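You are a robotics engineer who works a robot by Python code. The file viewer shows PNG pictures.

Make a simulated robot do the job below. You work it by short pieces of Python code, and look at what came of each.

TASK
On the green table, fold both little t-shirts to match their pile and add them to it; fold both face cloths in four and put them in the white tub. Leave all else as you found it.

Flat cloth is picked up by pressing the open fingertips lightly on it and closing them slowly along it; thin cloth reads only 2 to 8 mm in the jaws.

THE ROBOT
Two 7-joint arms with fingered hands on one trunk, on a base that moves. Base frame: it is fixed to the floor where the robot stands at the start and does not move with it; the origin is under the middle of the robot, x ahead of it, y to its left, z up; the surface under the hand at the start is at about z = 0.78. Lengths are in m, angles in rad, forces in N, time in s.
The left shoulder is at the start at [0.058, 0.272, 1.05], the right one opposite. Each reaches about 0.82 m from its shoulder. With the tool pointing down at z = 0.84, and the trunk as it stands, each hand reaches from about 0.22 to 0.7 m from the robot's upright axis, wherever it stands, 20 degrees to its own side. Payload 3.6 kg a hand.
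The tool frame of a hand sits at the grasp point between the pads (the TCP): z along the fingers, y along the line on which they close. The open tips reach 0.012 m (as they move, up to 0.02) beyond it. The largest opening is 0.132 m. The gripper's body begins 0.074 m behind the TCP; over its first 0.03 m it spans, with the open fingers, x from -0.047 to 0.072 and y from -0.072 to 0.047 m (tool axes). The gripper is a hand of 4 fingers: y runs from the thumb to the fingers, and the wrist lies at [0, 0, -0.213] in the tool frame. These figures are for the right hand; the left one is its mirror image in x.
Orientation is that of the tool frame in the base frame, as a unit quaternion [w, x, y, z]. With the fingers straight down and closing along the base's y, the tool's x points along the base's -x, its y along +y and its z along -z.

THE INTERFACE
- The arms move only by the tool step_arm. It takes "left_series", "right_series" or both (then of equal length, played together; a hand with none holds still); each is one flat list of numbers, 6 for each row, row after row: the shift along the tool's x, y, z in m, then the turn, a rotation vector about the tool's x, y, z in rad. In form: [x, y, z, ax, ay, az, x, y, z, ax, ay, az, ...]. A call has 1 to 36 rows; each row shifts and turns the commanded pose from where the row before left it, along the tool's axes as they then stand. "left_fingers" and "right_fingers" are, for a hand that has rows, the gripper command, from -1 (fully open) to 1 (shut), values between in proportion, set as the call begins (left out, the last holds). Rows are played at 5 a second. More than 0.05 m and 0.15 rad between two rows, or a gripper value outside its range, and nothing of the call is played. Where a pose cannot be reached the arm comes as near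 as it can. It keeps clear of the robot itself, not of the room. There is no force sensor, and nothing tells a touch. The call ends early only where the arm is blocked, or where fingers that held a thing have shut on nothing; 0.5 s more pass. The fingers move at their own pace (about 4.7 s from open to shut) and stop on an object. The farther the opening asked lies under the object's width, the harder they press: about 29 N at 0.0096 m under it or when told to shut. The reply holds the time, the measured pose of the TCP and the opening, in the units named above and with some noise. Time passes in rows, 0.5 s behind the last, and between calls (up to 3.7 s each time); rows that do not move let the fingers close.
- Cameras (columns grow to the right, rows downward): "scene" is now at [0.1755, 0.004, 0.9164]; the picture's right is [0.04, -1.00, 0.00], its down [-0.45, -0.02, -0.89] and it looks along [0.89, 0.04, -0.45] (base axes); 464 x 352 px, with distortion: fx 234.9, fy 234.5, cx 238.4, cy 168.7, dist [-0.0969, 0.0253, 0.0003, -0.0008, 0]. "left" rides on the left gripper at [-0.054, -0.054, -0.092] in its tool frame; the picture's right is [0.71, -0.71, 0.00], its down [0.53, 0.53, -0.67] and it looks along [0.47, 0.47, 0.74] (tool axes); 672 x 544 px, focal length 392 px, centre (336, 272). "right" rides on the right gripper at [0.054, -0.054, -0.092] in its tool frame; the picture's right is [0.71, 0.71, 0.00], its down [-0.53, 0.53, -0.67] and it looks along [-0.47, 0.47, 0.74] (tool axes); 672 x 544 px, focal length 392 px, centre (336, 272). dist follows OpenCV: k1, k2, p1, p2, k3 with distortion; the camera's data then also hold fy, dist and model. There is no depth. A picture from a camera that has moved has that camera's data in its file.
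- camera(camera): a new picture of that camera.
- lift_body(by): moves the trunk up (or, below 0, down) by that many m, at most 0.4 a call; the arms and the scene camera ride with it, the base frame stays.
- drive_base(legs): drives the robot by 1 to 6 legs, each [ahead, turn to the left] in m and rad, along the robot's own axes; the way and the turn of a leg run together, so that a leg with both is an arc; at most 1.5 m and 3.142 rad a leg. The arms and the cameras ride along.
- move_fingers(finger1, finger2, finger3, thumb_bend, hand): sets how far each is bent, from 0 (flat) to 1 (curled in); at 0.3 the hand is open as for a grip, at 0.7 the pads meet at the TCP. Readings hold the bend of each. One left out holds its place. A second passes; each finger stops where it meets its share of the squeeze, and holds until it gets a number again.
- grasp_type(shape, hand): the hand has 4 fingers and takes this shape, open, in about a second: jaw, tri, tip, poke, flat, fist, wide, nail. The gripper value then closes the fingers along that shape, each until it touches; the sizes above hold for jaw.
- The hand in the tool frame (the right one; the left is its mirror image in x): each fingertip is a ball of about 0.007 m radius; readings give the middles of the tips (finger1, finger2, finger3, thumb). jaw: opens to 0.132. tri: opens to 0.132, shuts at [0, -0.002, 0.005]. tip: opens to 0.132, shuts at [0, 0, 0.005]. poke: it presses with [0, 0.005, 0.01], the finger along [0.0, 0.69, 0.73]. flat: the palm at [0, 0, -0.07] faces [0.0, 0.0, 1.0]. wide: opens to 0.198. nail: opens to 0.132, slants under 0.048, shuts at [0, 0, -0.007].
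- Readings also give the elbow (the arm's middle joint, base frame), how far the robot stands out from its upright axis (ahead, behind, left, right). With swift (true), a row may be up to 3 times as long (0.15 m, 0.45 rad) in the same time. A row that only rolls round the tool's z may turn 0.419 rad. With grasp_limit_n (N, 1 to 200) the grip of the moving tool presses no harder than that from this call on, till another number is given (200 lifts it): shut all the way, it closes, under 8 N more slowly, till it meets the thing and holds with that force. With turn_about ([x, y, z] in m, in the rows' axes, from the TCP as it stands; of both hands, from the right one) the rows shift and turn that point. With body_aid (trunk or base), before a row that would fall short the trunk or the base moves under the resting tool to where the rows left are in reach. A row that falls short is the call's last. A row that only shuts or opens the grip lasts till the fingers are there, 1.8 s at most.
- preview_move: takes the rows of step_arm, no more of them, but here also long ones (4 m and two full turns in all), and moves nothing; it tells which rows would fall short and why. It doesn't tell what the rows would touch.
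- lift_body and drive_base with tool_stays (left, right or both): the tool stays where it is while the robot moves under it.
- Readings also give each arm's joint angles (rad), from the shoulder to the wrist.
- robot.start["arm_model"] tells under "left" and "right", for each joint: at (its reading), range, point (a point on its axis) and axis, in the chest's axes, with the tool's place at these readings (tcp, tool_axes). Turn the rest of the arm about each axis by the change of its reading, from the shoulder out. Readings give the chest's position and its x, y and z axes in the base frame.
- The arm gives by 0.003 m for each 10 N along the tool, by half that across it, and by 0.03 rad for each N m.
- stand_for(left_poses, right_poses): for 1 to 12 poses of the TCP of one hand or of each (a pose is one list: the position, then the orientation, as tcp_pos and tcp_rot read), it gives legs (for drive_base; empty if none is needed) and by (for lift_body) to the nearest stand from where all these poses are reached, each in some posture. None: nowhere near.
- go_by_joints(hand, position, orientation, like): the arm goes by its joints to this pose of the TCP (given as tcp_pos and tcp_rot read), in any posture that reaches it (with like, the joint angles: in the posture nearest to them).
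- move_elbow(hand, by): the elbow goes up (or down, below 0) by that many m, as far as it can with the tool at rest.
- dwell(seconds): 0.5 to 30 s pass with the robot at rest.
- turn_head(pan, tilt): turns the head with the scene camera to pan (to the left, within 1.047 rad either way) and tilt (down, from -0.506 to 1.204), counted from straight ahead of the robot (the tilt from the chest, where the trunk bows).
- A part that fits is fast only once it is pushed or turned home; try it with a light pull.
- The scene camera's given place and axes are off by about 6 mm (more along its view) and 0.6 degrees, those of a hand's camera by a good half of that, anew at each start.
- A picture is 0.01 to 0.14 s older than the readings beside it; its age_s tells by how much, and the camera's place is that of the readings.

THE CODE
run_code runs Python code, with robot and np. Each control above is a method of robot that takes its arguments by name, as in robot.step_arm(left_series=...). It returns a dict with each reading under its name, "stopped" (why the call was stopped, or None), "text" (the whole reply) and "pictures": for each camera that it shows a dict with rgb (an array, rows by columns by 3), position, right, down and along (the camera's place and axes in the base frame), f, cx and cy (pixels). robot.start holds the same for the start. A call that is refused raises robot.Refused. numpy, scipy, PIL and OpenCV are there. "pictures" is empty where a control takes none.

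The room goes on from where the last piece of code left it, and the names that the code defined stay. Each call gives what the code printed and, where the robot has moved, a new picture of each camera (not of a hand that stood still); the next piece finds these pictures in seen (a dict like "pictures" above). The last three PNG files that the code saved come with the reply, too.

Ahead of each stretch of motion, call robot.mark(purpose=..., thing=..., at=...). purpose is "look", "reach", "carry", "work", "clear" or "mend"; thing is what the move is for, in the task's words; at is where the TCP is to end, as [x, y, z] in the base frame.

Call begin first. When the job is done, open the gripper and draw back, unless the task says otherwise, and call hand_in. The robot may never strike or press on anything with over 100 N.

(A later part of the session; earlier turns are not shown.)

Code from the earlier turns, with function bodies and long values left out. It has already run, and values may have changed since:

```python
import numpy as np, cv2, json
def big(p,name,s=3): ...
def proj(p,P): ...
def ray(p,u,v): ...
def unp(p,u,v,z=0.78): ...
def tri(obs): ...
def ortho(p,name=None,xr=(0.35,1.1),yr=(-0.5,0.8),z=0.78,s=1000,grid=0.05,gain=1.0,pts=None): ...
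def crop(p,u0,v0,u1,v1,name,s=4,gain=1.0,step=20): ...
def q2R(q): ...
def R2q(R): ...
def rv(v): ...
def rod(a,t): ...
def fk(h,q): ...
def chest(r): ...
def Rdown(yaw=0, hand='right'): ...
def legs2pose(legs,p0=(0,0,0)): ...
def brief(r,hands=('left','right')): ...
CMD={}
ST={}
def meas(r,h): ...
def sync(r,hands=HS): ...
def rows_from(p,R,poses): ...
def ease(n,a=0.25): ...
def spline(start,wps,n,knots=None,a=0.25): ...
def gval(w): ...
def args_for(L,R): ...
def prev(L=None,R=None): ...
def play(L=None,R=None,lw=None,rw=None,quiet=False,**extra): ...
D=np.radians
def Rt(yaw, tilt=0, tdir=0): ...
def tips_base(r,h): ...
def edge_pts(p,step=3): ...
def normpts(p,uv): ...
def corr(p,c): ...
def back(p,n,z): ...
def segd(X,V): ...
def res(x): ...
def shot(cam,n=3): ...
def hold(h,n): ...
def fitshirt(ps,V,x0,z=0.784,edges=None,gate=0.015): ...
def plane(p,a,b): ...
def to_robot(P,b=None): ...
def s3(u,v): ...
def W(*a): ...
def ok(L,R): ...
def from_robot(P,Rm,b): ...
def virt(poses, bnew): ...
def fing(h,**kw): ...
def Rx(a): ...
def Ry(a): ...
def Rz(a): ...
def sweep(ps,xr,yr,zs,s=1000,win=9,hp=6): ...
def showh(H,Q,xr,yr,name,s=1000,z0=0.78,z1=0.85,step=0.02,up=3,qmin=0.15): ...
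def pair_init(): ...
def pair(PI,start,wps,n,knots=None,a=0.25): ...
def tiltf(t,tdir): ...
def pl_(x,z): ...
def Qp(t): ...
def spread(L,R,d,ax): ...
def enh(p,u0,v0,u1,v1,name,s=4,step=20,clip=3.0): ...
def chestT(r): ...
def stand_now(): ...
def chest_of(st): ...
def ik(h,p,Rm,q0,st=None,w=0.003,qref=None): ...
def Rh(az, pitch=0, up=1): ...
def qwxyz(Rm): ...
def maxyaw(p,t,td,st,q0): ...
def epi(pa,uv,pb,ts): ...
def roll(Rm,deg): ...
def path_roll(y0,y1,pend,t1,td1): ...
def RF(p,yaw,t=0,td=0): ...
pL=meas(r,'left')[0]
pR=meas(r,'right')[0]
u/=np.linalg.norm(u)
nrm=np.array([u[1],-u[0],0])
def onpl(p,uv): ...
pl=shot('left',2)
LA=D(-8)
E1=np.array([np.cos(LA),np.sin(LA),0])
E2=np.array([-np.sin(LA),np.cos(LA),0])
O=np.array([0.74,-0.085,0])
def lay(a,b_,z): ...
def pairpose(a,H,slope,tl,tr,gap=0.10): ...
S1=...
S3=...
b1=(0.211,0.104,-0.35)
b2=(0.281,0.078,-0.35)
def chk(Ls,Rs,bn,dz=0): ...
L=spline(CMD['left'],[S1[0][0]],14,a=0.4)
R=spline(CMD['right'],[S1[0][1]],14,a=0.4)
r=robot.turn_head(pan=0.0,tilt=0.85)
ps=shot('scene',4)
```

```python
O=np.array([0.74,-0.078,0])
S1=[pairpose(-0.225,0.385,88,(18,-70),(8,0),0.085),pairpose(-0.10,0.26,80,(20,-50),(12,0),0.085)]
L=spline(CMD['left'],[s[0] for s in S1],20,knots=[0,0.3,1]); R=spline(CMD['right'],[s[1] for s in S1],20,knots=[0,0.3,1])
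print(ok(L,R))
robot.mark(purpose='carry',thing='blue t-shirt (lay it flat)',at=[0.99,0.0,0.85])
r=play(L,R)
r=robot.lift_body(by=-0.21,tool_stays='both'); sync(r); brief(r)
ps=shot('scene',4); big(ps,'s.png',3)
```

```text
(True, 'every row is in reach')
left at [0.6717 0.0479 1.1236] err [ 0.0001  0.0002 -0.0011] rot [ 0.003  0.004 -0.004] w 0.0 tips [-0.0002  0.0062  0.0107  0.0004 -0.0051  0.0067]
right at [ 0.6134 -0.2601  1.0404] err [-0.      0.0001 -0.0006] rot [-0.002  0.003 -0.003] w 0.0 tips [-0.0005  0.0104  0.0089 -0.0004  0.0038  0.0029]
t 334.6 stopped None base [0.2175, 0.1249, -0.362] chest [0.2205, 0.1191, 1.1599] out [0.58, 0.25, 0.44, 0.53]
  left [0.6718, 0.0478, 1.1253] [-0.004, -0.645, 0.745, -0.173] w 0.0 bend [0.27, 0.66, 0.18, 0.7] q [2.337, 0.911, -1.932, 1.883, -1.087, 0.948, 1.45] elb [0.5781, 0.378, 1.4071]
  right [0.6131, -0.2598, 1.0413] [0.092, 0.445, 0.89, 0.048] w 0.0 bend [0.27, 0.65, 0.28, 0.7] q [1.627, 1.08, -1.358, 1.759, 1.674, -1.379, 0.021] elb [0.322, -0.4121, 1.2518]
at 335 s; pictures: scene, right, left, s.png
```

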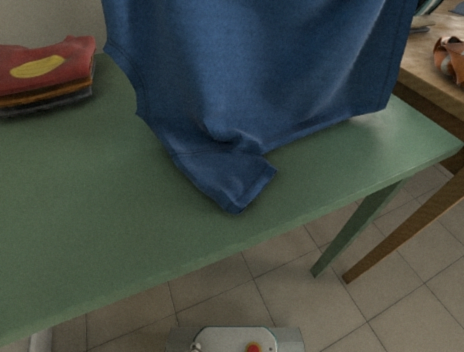

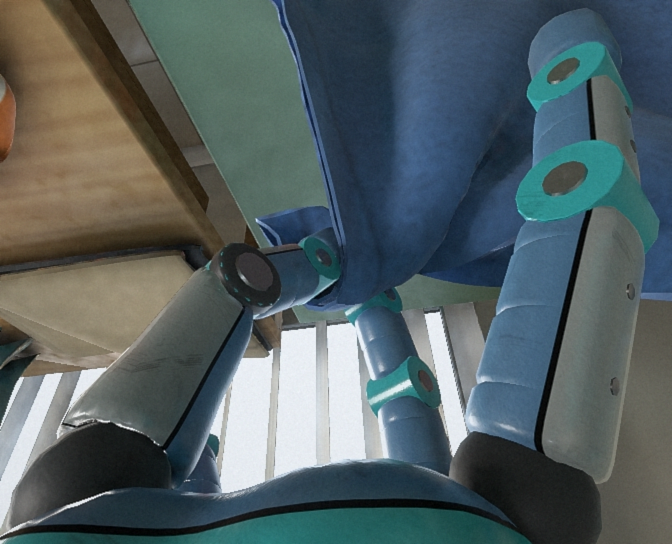

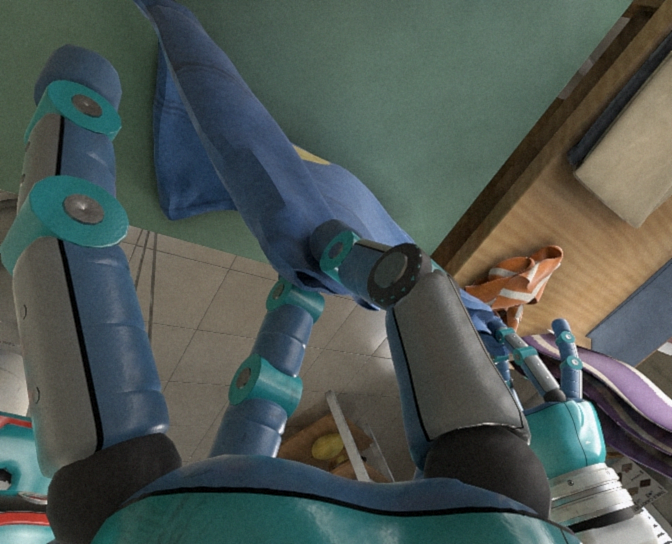

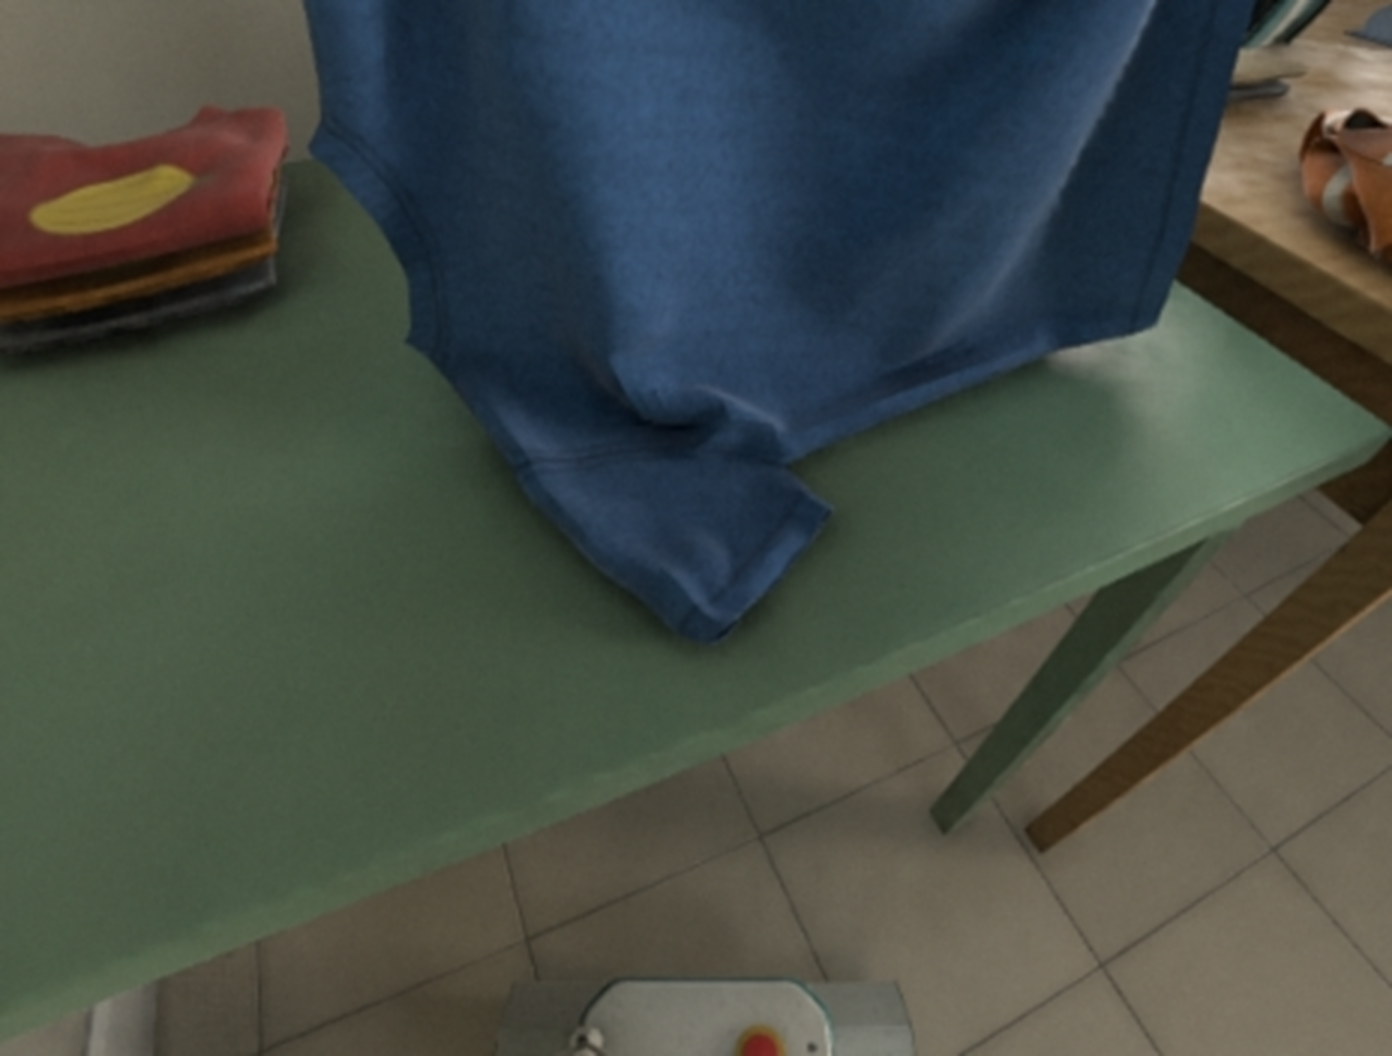

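```python
def ab(X): return np.array([(X-O)@E1,(X-O)@E2])
for n,uv in [('T2',(236,213)),('U2',(277,171)),('armpit',(263,155)),('shoulder',(173,157)),('K',(386,108)),('edge',(320,128)),('table edge',(240,240)),('te2',(100,297))]:
    X=unp(ps,*uv,0.784); print(n,X.round(3),ab(X).round(3))
```

```text
T2 [0.495 0.014 0.784] [-0.256  0.057]
U2 [ 0.537 -0.062  0.784] [-0.203 -0.013]
armpit [ 0.572 -0.057  0.784] [-0.17  -0.003]
shoulder [0.613 0.067 0.784] [-0.146  0.126]
K [ 0.606 -0.334  0.784] [-0.097 -0.273]
edge [ 0.596 -0.174  0.784] [-0.129 -0.115]
table edge [0.461 0.022 0.784] [-0.29  0.06]
te2 [0.452 0.171 0.784] [-0.32   0.206]
at 335 s; pictures: none, as the robot has not moved
```

```python
r=robot.drive_base(legs=[[0.062,0.0]]); sync(r); brief(r,())
S3=[pairpose(0.055,0.18,68,(30,-35),(20,-5),0.095),pairpose(0.11,0.11,50,(38,-28),(27,-5),0.10)]
L=spline(CMD['left'],[s[0] for s in S3],16); R=spline(CMD['right'],[s[1] for s in S3],16)
o=ok(L,R); print(o)
if o[0]:
    r=play(L,R); brief(r)
    r=robot.turn_head(pan=0.05,tilt=0.7); ST['r']=r
    ps=shot('scene',6); big(ps,'s.png',3); ortho(ps,'o.png',xr=(0.42,1.05),yr=(-0.45,0.3),z=0.784,s=1400,gain=1.4)
```

```text
t 336.7 stopped None base [0.2733, 0.0975, -0.36] chest [0.2779, 0.0973, 1.1599] out [0.58, 0.26, 0.44, 0.53]
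(True, 'every row is in reach')
left at [0.9288 0.0114 0.9674] err [ 0.0002 -0.0002 -0.0002] rot [-0.003  0.004 -0.003] w 0.0 tips [-0.0002  0.0062  0.0107  0.0004 -0.0051  0.0067]
right at [ 0.821  -0.2896  0.8913] err [-0.0004 -0.0002  0.0003] rot [ 0.001 -0.    -0.   ] w 0.0 tips [-0.0005  0.0104  0.0089 -0.0004  0.0038  0.0029]
t 341.2 stopped None base [0.2731, 0.0976, -0.36] chest [0.2782, 0.0973, 1.1599] out [0.72, 0.26, 0.41, 0.45]
  left [0.9288, 0.0114, 0.9674] [0.114, -0.62, 0.714, -0.304] w 0.0 bend [0.27, 0.66, 0.18, 0.7] q [1.932, 0.665, -2.147, 1.47, -1.798, 0.569, 1.689] elb [0.7009, 0.292, 1.2929]
  right [0.821, -0.2896, 0.8913] [0.217, 0.434, 0.87, 0.086] w 0.0 bend [0.27, 0.65, 0.28, 0.7] q [1.4, 0.682, -1.449, 1.211, 1.306, -0.937, -0.082] elb [0.457, -0.3741, 1.1501]
at 343 s; pictures: scene, right, left, s.png, o.png
```

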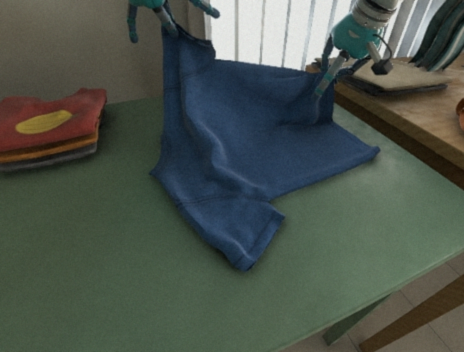

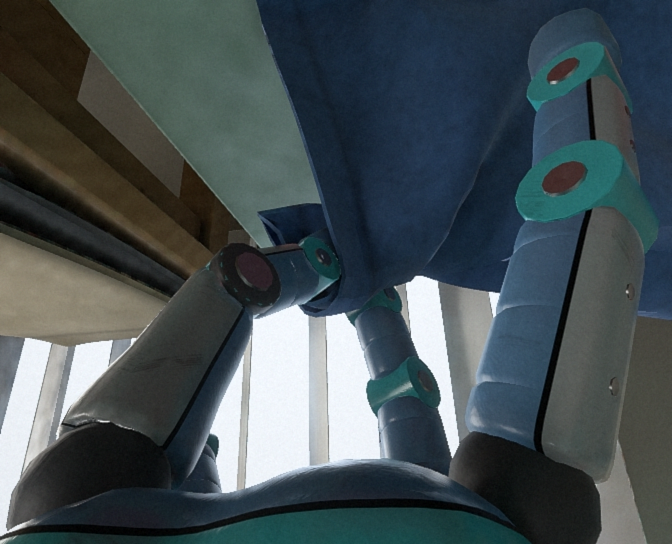

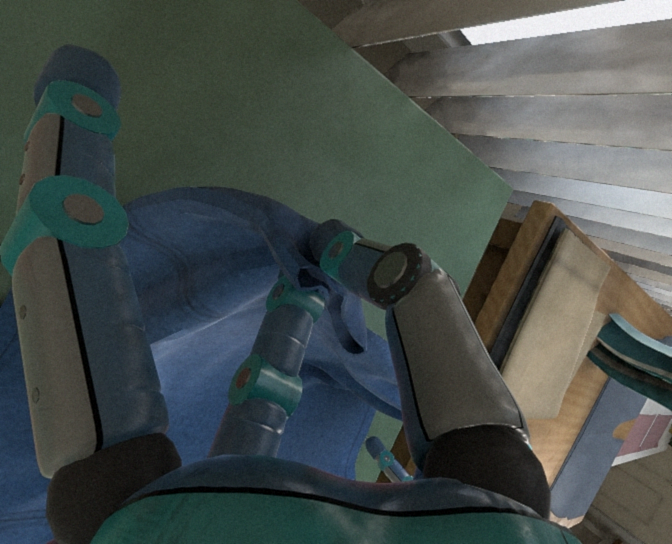

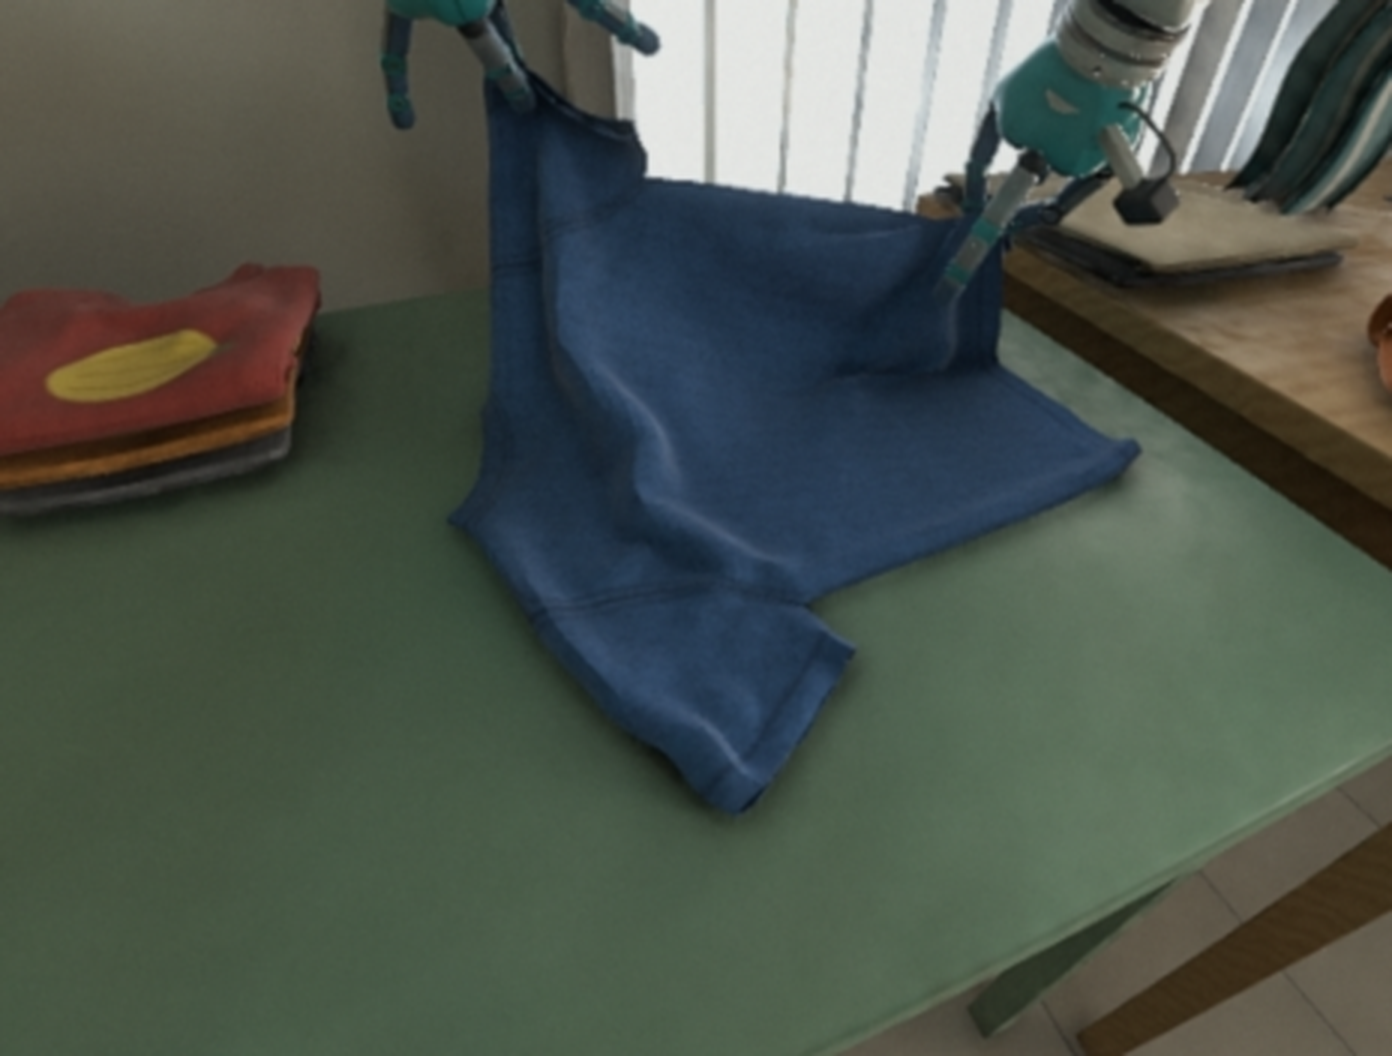

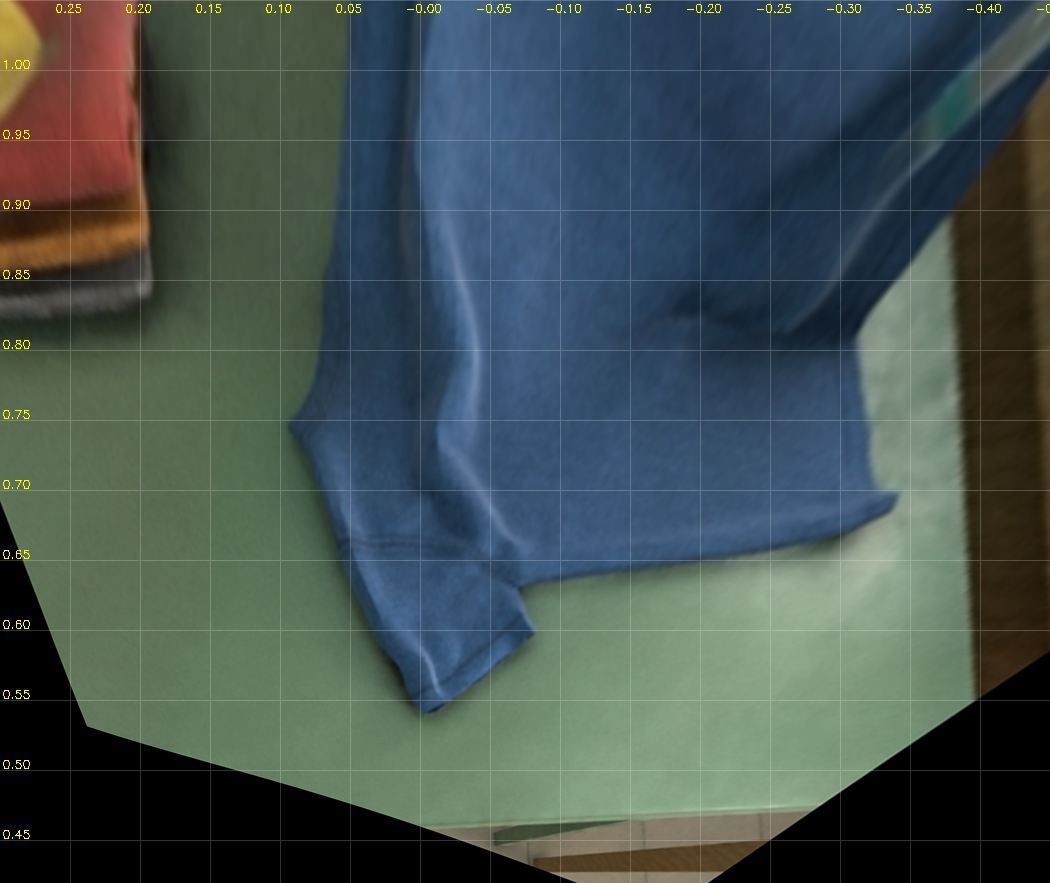

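```python
ps=shot('scene',10)
enh(ps,130,10,400,290,'s.png',s=4,clip=2.0)
for n,uv in [('T2',(245,271)),('U2',(285,217)),('armpit',(270,201)),('shoulder',(178,204)),('collar',(149,173)),('K',(380,150)),('edge',(320,181)),('edge',(360,165)),('hem',(368,146)),('hemlift',(333,121))]:
    X=unp(ps,*uv,0.784); print(n,X.round(3))
for p,y,t,td in [((0.93,-0.29,0.815),0,45,-8),((0.93,-0.29,0.815),0,55,-8),((0.91,-0.29,0.815),0,40,-8),((0.88,-0.29,0.81),0,35,-8),((0.88,-0.29,0.81),0,25,-8)]:
    print(p,t,ok(None,[(np.array(p),Rt(y,t,td))]))
for p,y,t,td in [((0.99,0.01,0.84),180,45,-25),((0.99,0.01,0.84),180,55,-25),((0.96,0.01,0.87),180,40,-25),((0.76,-0.01,0.815),185,0,0)]:
    print(p,t,ok([(np.array(p),Rt(y,t,td))],None))
```

```text
T2 [ 0.541 -0.004  0.784]
U2 [ 0.597 -0.081  0.784]
armpit [ 0.63  -0.073  0.784]
shoulder [0.664 0.056 0.784]
collar [0.746 0.094 0.784]
K [ 0.684 -0.336  0.784]
edge [ 0.644 -0.169  0.784]
edge [ 0.658 -0.263  0.784]
hem [ 0.703 -0.321  0.784]
hemlift [ 0.809 -0.312  0.784]
(0.93, -0.29, 0.815) 45 (False, 'right hand would fall short: row 1 (row 1: the arm is stretched; short by 0.008 m and 0.035 rad; the last pose is in reach with the trunk moved by -0.15 m; with body_aid the robot looks for a place from which the rows are in reach')
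(0.93, -0.29, 0.815) 55 (True, 'every row is in reach')
(0.91, -0.29, 0.815) 40 (True, 'every row is in reach')
(0.88, -0.29, 0.81) 35 (True, 'every row is in reach')
(0.88, -0.29, 0.81) 25 (False, 'right hand would fall short: row 1 (row 1: the arm is stretched; short by 0.005 m and 0.035 rad; the last pose is in reach with the trunk moved by -0.05 m; with body_aid the robot looks for a place from which the rows are in reach')
(0.99, 0.01, 0.84) 45 (True, 'every row is in reach')
(0.99, 0.01, 0.84) 55 (True, 'every row is in reach')
(0.96, 0.01, 0.87) 40 (True, 'every row is in reach')
(0.76, -0.01, 0.815) 0 (True, 'every row is in reach')
at 343 s; pictures: scene, s.png
```

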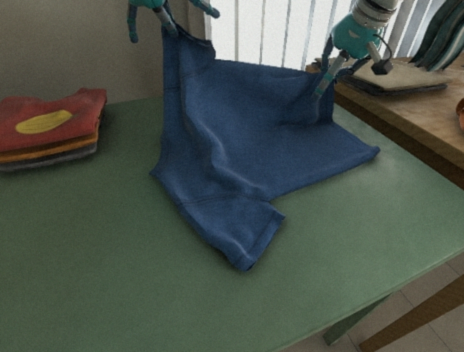

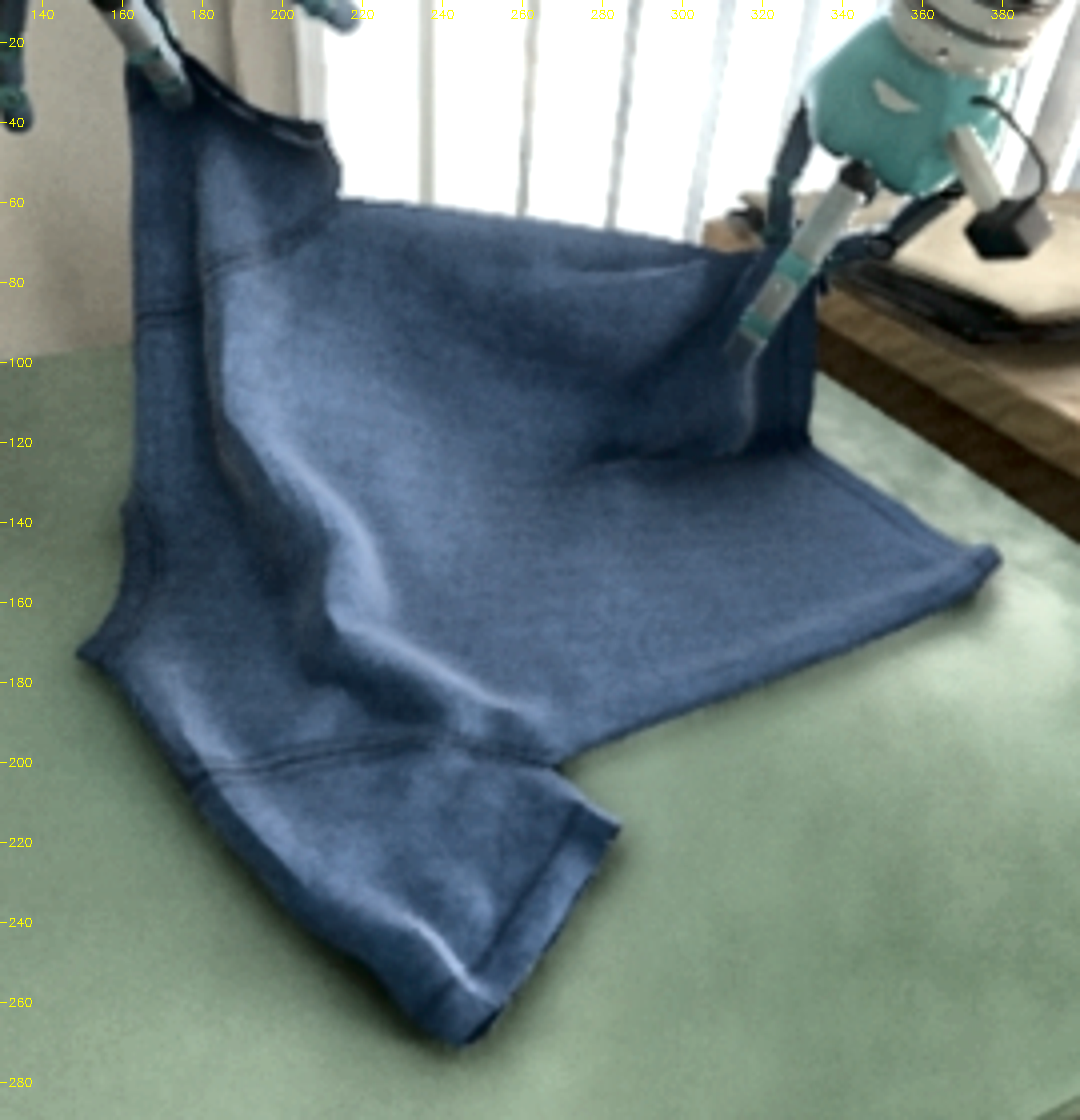

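```python
Lw=(np.array([0.98,0.022,0.86]),Rt(178,44,-18)); Rw=(np.array([0.915,-0.292,0.825]),Rt(12,46,-6))
L=spline(CMD['left'],[Lw],12); R=spline(CMD['right'],[((0.88,-0.291,0.868),Rt(22,38,-6)),Rw],12)
o=prev(L,R)
if 'every row' in o['text']:
    r=play(L,R); brief(r)
    ps=shot('scene',8); big(ps,'s.png',3); ortho(ps,'o.png',xr=(0.42,1.1),yr=(-0.45,0.3),z=0.784,s=1400,gain=1.4)
```

```text
left_series 12 max step 0.0133 0.019
right_series 12 max step 0.0141 0.065
every row is in reach
left fingertips at the last pose, as now bent (base frame): [[0.991, 0.095, 0.843], [0.982, 0.019, 0.849], [0.971, -0.06, 0.876], [0.988, 0.02, 0.858]]
right fingertips at the last pose, as now bent (base frame): [[0.91, -0.22, 0.806], [0.929, -0.29, 0.826], [0.927, -0.365, 0.839], [0.921, -0.291, 0.826]]
left at [0.9796 0.0219 0.8604] err [-0.0004 -0.0001  0.0004] rot [-0.002 -0.001 -0.002] w 0.0 tips [-0.0002  0.0062  0.0107  0.0004 -0.0051  0.0067]
right at [ 0.9151 -0.2918  0.8249] err [ 0.0001  0.0002 -0.0001] rot [-0.001 -0.003  0.003] w 0.0 tips [-0.0005  0.0104  0.0089 -0.0004  0.0038  0.0029]
t 345.4 stopped None base [0.2731, 0.0976, -0.36] chest [0.278, 0.0973, 1.1597] out [0.78, 0.26, 0.38, 0.36]
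  left [0.9796, 0.0219, 0.8604] [0.175, -0.643, 0.667, -0.332] w 0.0 bend [0.27, 0.66, 0.18, 0.7] q [1.66, 0.487, -2.169, 1.173, -2.168, 0.567, 2.007] elb [0.7142, 0.259, 1.1951]
  right [0.9151, -0.2918, 0.8249] [0.329, 0.578, 0.716, 0.214] w 0.0 bend [0.27, 0.65, 0.28, 0.7] q [1.248, 0.326, -1.361, 0.607, 1.066, -0.485, 0.23] elb [0.489, -0.2889, 1.0711]
at 346 s; pictures: scene, right, left, s.png, o.png
```

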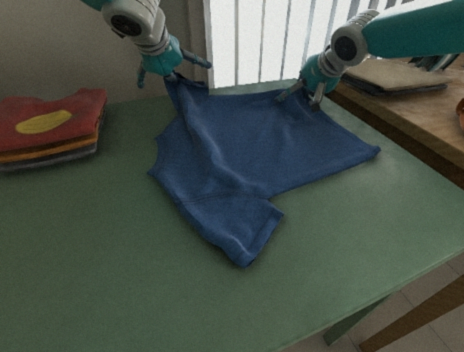

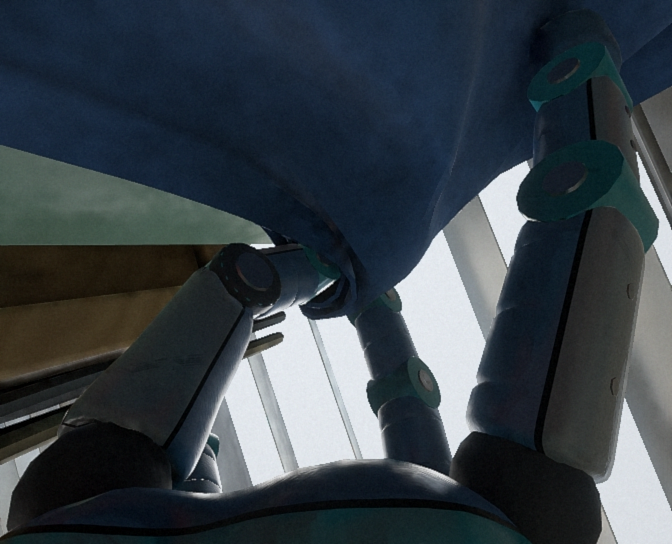

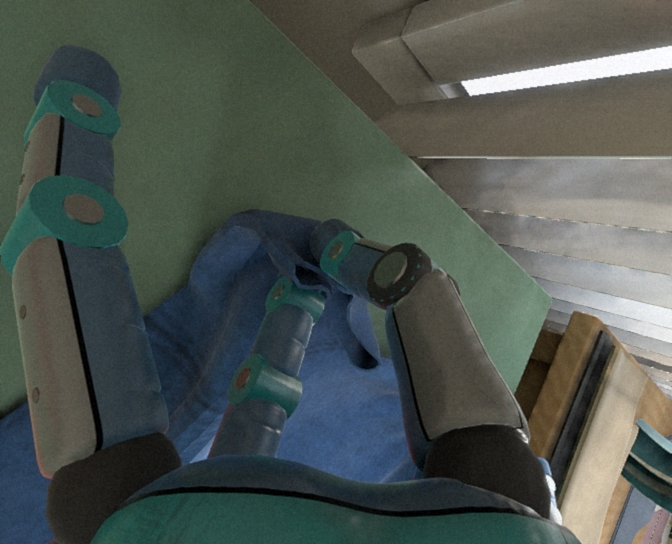

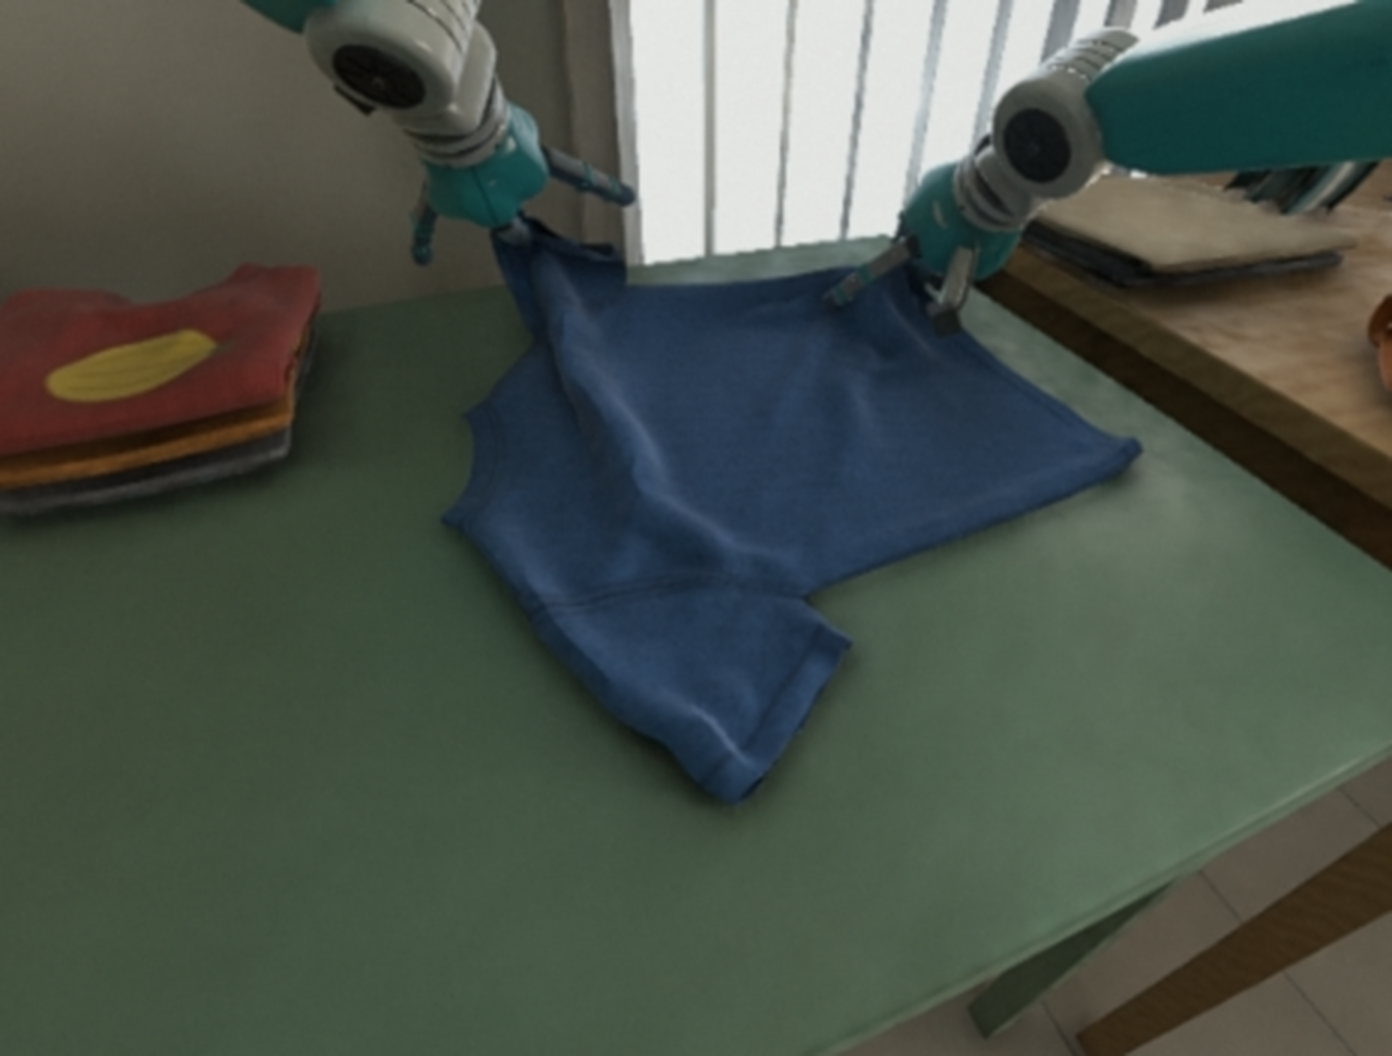

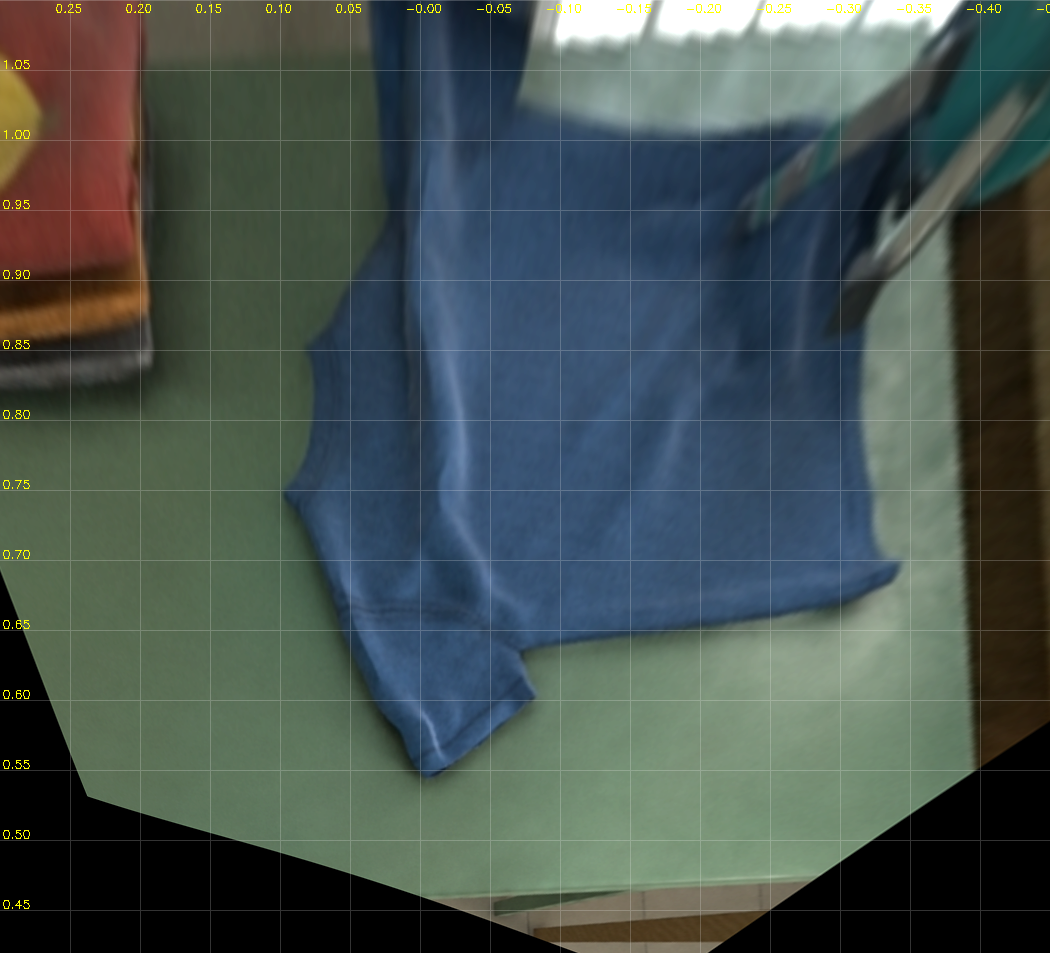

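```python
kn=[0,0.27,0.55,0.8,1]
L=spline(CMD['left'],[((0.935,0.022,0.898),Rt(179,42,-12)),((0.862,0.02,0.893),Rt(180,40,-5)),((0.80,0.016,0.857),Rt(180,38,0)),((0.760,0.014,0.824),Rt(180,36,0))],24,knots=kn)
R=spline(CMD['right'],[((0.903,-0.292,0.834),Rt(6,45,-6)),((0.885,-0.292,0.836),Rt(0,44,-6)),((0.865,-0.292,0.828),Rt(-4,42,-6)),((0.848,-0.292,0.815),Rt(-6,40,-6))],24,knots=kn)
print(np.round([np.linalg.norm(a[0]-b_[0]) for a,b_ in zip(L,R)],3))
o=prev(L,R)
if 'every row' in o['text']:
    robot.mark(purpose='work',thing='blue t-shirt (fold the far side in)',at=[0.76,0.014,0.824])
    r=play(L,R); brief(r)
    ps=shot('scene',8); big(ps,'s.png',3)
```

```text
[0.323 0.323 0.323 0.323 0.323 0.323 0.323 0.322 0.321 0.32  0.319 0.318 0.318 0.317 0.317 0.316 0.316 0.316 0.317 0.317 0.318 0.318 0.318 0.319]
left_series 24 max step 0.017 0.018
right_series 24 max step 0.0053 0.022
every row is in reach
left fingertips at the last pose, as now bent (base frame): [[0.762, 0.09, 0.821], [0.761, 0.014, 0.812], [0.76, -0.07, 0.824], [0.768, 0.014, 0.821]]
right fingertips at the last pose, as now bent (base frame): [[0.859, -0.218, 0.812], [0.862, -0.294, 0.815], [0.843, -0.367, 0.812], [0.854, -0.293, 0.816]]
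left at [0.7605 0.0133 0.8238] err [ 0.0005 -0.0007 -0.0002] rot [-0.001 -0.003 -0.   ] w 0.0 tips [-0.0002  0.0062  0.0107  0.0003 -0.0045  0.0055]
right at [ 0.8486 -0.2929  0.8155] err [ 0.0006 -0.0009  0.0005] rot [-0.003 -0.003 -0.   ] w 0.0 tips [-0.0005  0.0104  0.0089 -0.0004  0.0038  0.0029]
t 351.2 stopped None base [0.2731, 0.0976, -0.36] chest [0.2779, 0.0973, 1.1599] out [0.71, 0.26, 0.35, 0.43]
  left [0.7605, 0.0133, 0.8238] [-0.219, 0.672, -0.672, 0.22] w 0.0 bend [0.27, 0.66, 0.18, 0.7] q [1.789, 0.295, -2.14, 1.716, -2.11, 1.087, 2.438] elb [0.686, 0.1941, 1.2179]
  right [0.8486, -0.2929, 0.8155] [0.256, 0.698, 0.629, 0.229] w 0.0 bend [0.27, 0.65, 0.28, 0.7] q [1.176, 0.571, -1.354, 1.1, 0.862, -0.691, 0.819] elb [0.4488, -0.3591, 1.074]
at 352 s; pictures: scene, right, left, s.png
```

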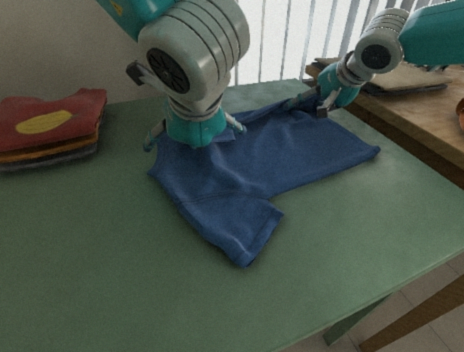

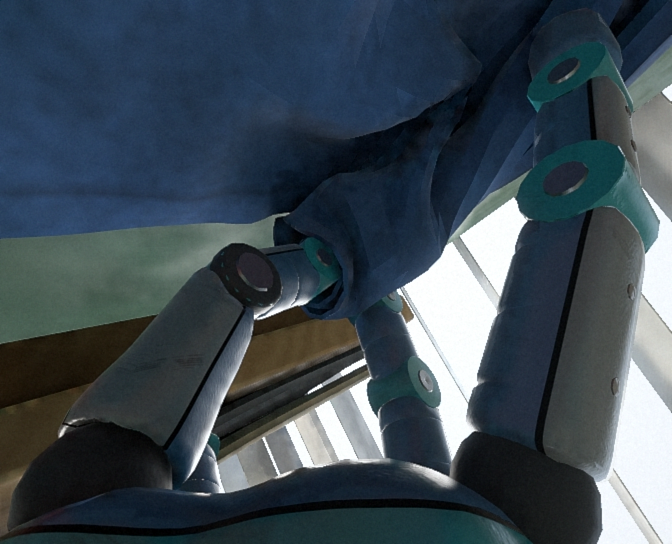

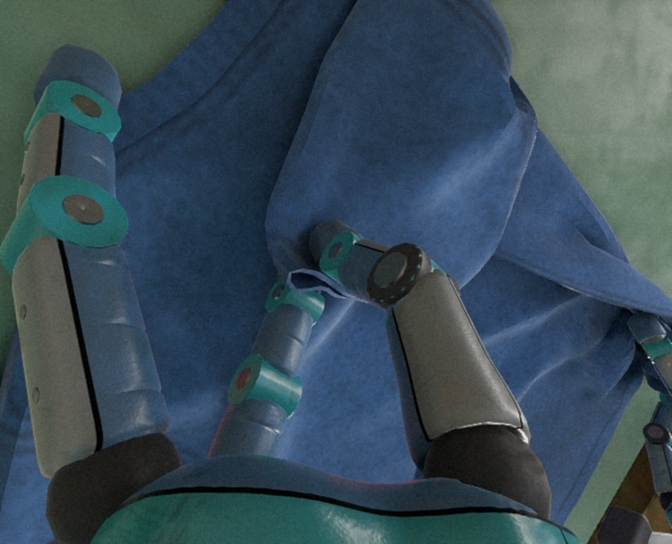

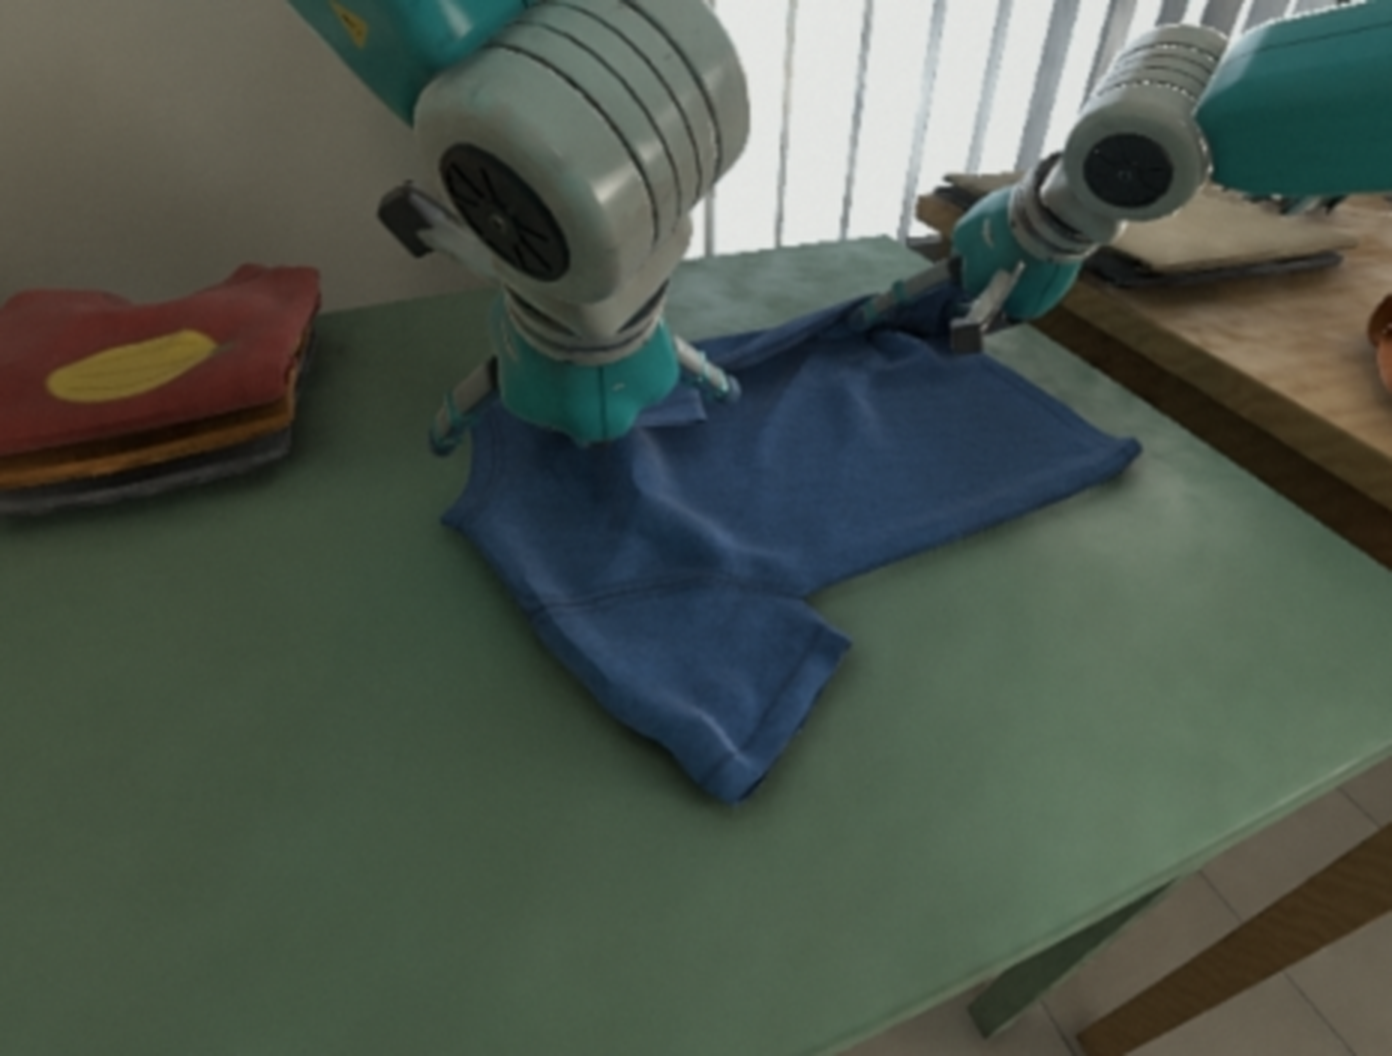

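```python
pl=shot('left',3); pr=shot('right',3)
ortho(pl,'o.png',xr=(0.62,1.0),yr=(-0.38,0.14),z=0.795,s=2000,gain=1.5)
enh(ps,220,70,390,170,'s.png',s=7,clip=2.0,step=10); enh(pr,150,0,672,400,'r.png',s=2,clip=3)
```

```text
at 352 s; pictures: o.png, s.png, r.png
```

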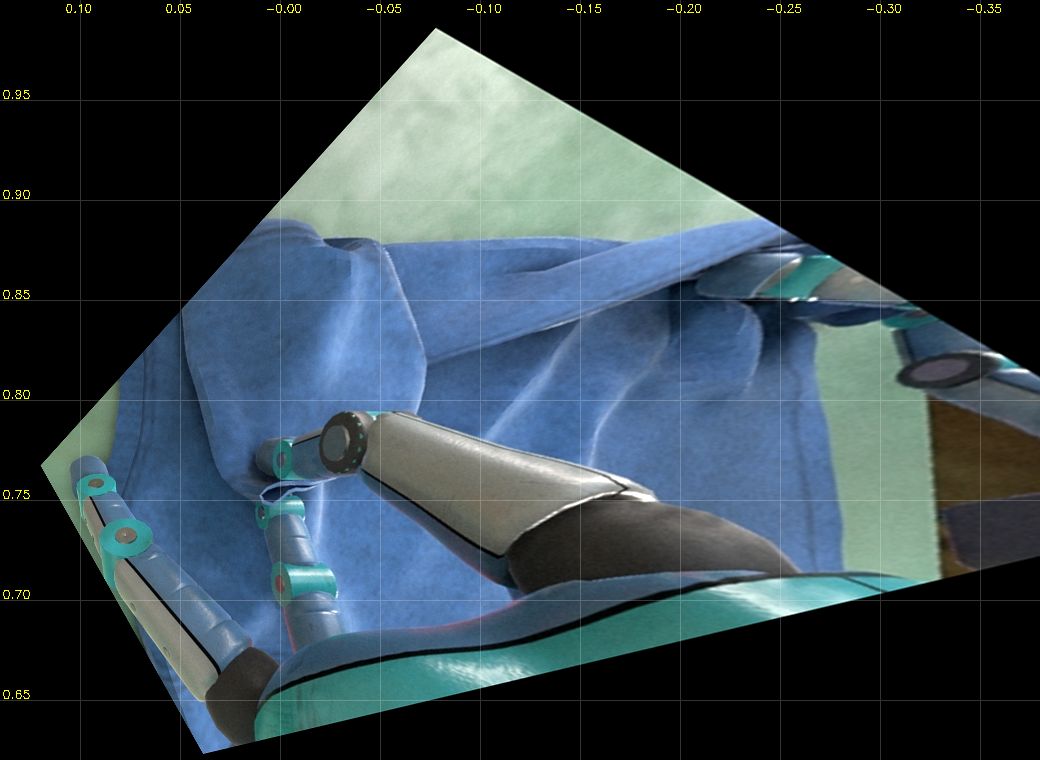

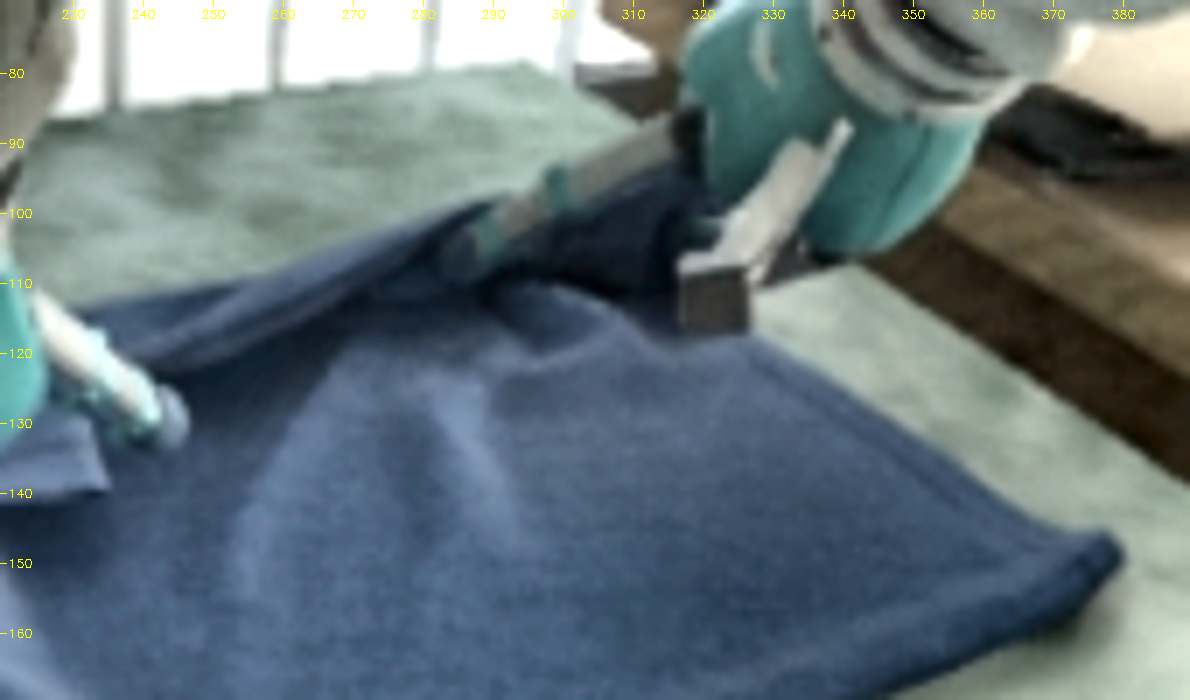

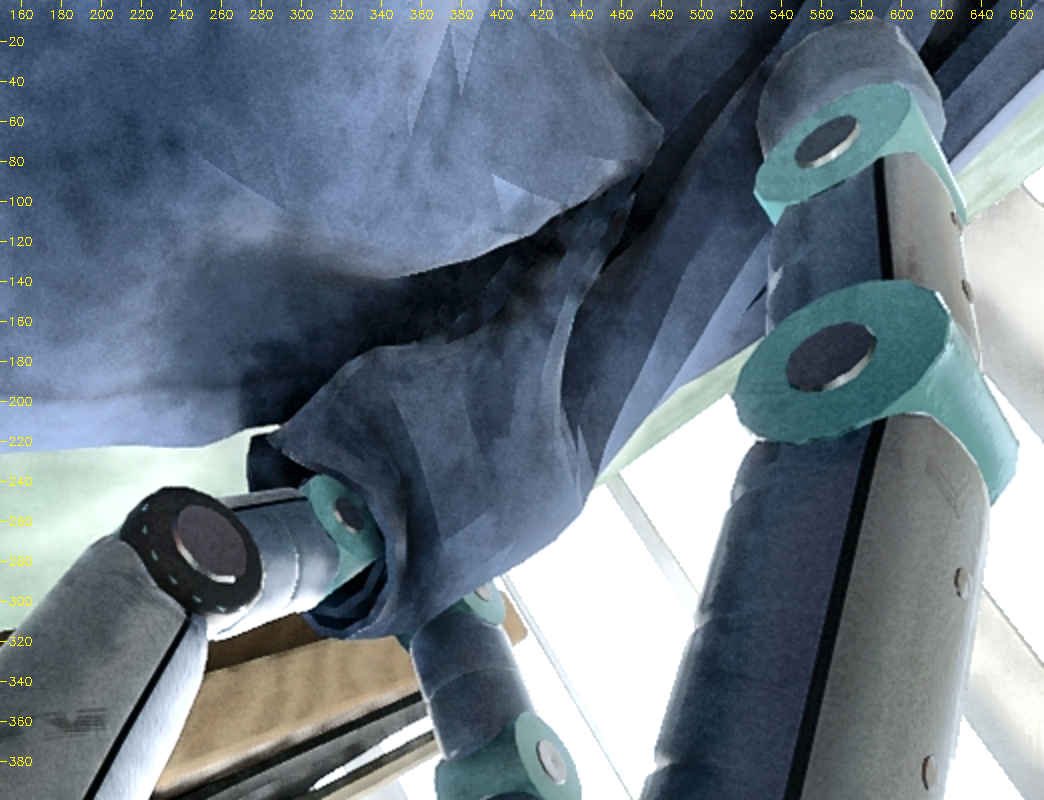

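```python
R=spline(CMD['right'],[((0.83,-0.294,0.826),Rt(-8,45,-6)),((0.812,-0.296,0.82),Rt(-10,48,-6))],8)
r=play(None,R)
ps=shot('scene',6); pl=shot('left',3); pr=shot('right',3)
ortho(pl,'o.png',xr=(0.62,1.0),yr=(-0.38,0.14),z=0.79,s=2000,gain=1.5)
enh(ps,220,70,390,170,'s.png',s=7,clip=2.0,step=10); enh(pr,150,0,672,400,'r.png',s=2,clip=3)
```

```text
right at [ 0.8123 -0.2959  0.8198] err [ 0.0003  0.0001 -0.0002] rot [-0.002  0.002 -0.003] w 0.0 tips [-0.0005  0.0104  0.0089 -0.0004  0.0038  0.0029]
at 354 s; pictures: scene, right, o.png, s.png, r.png
```

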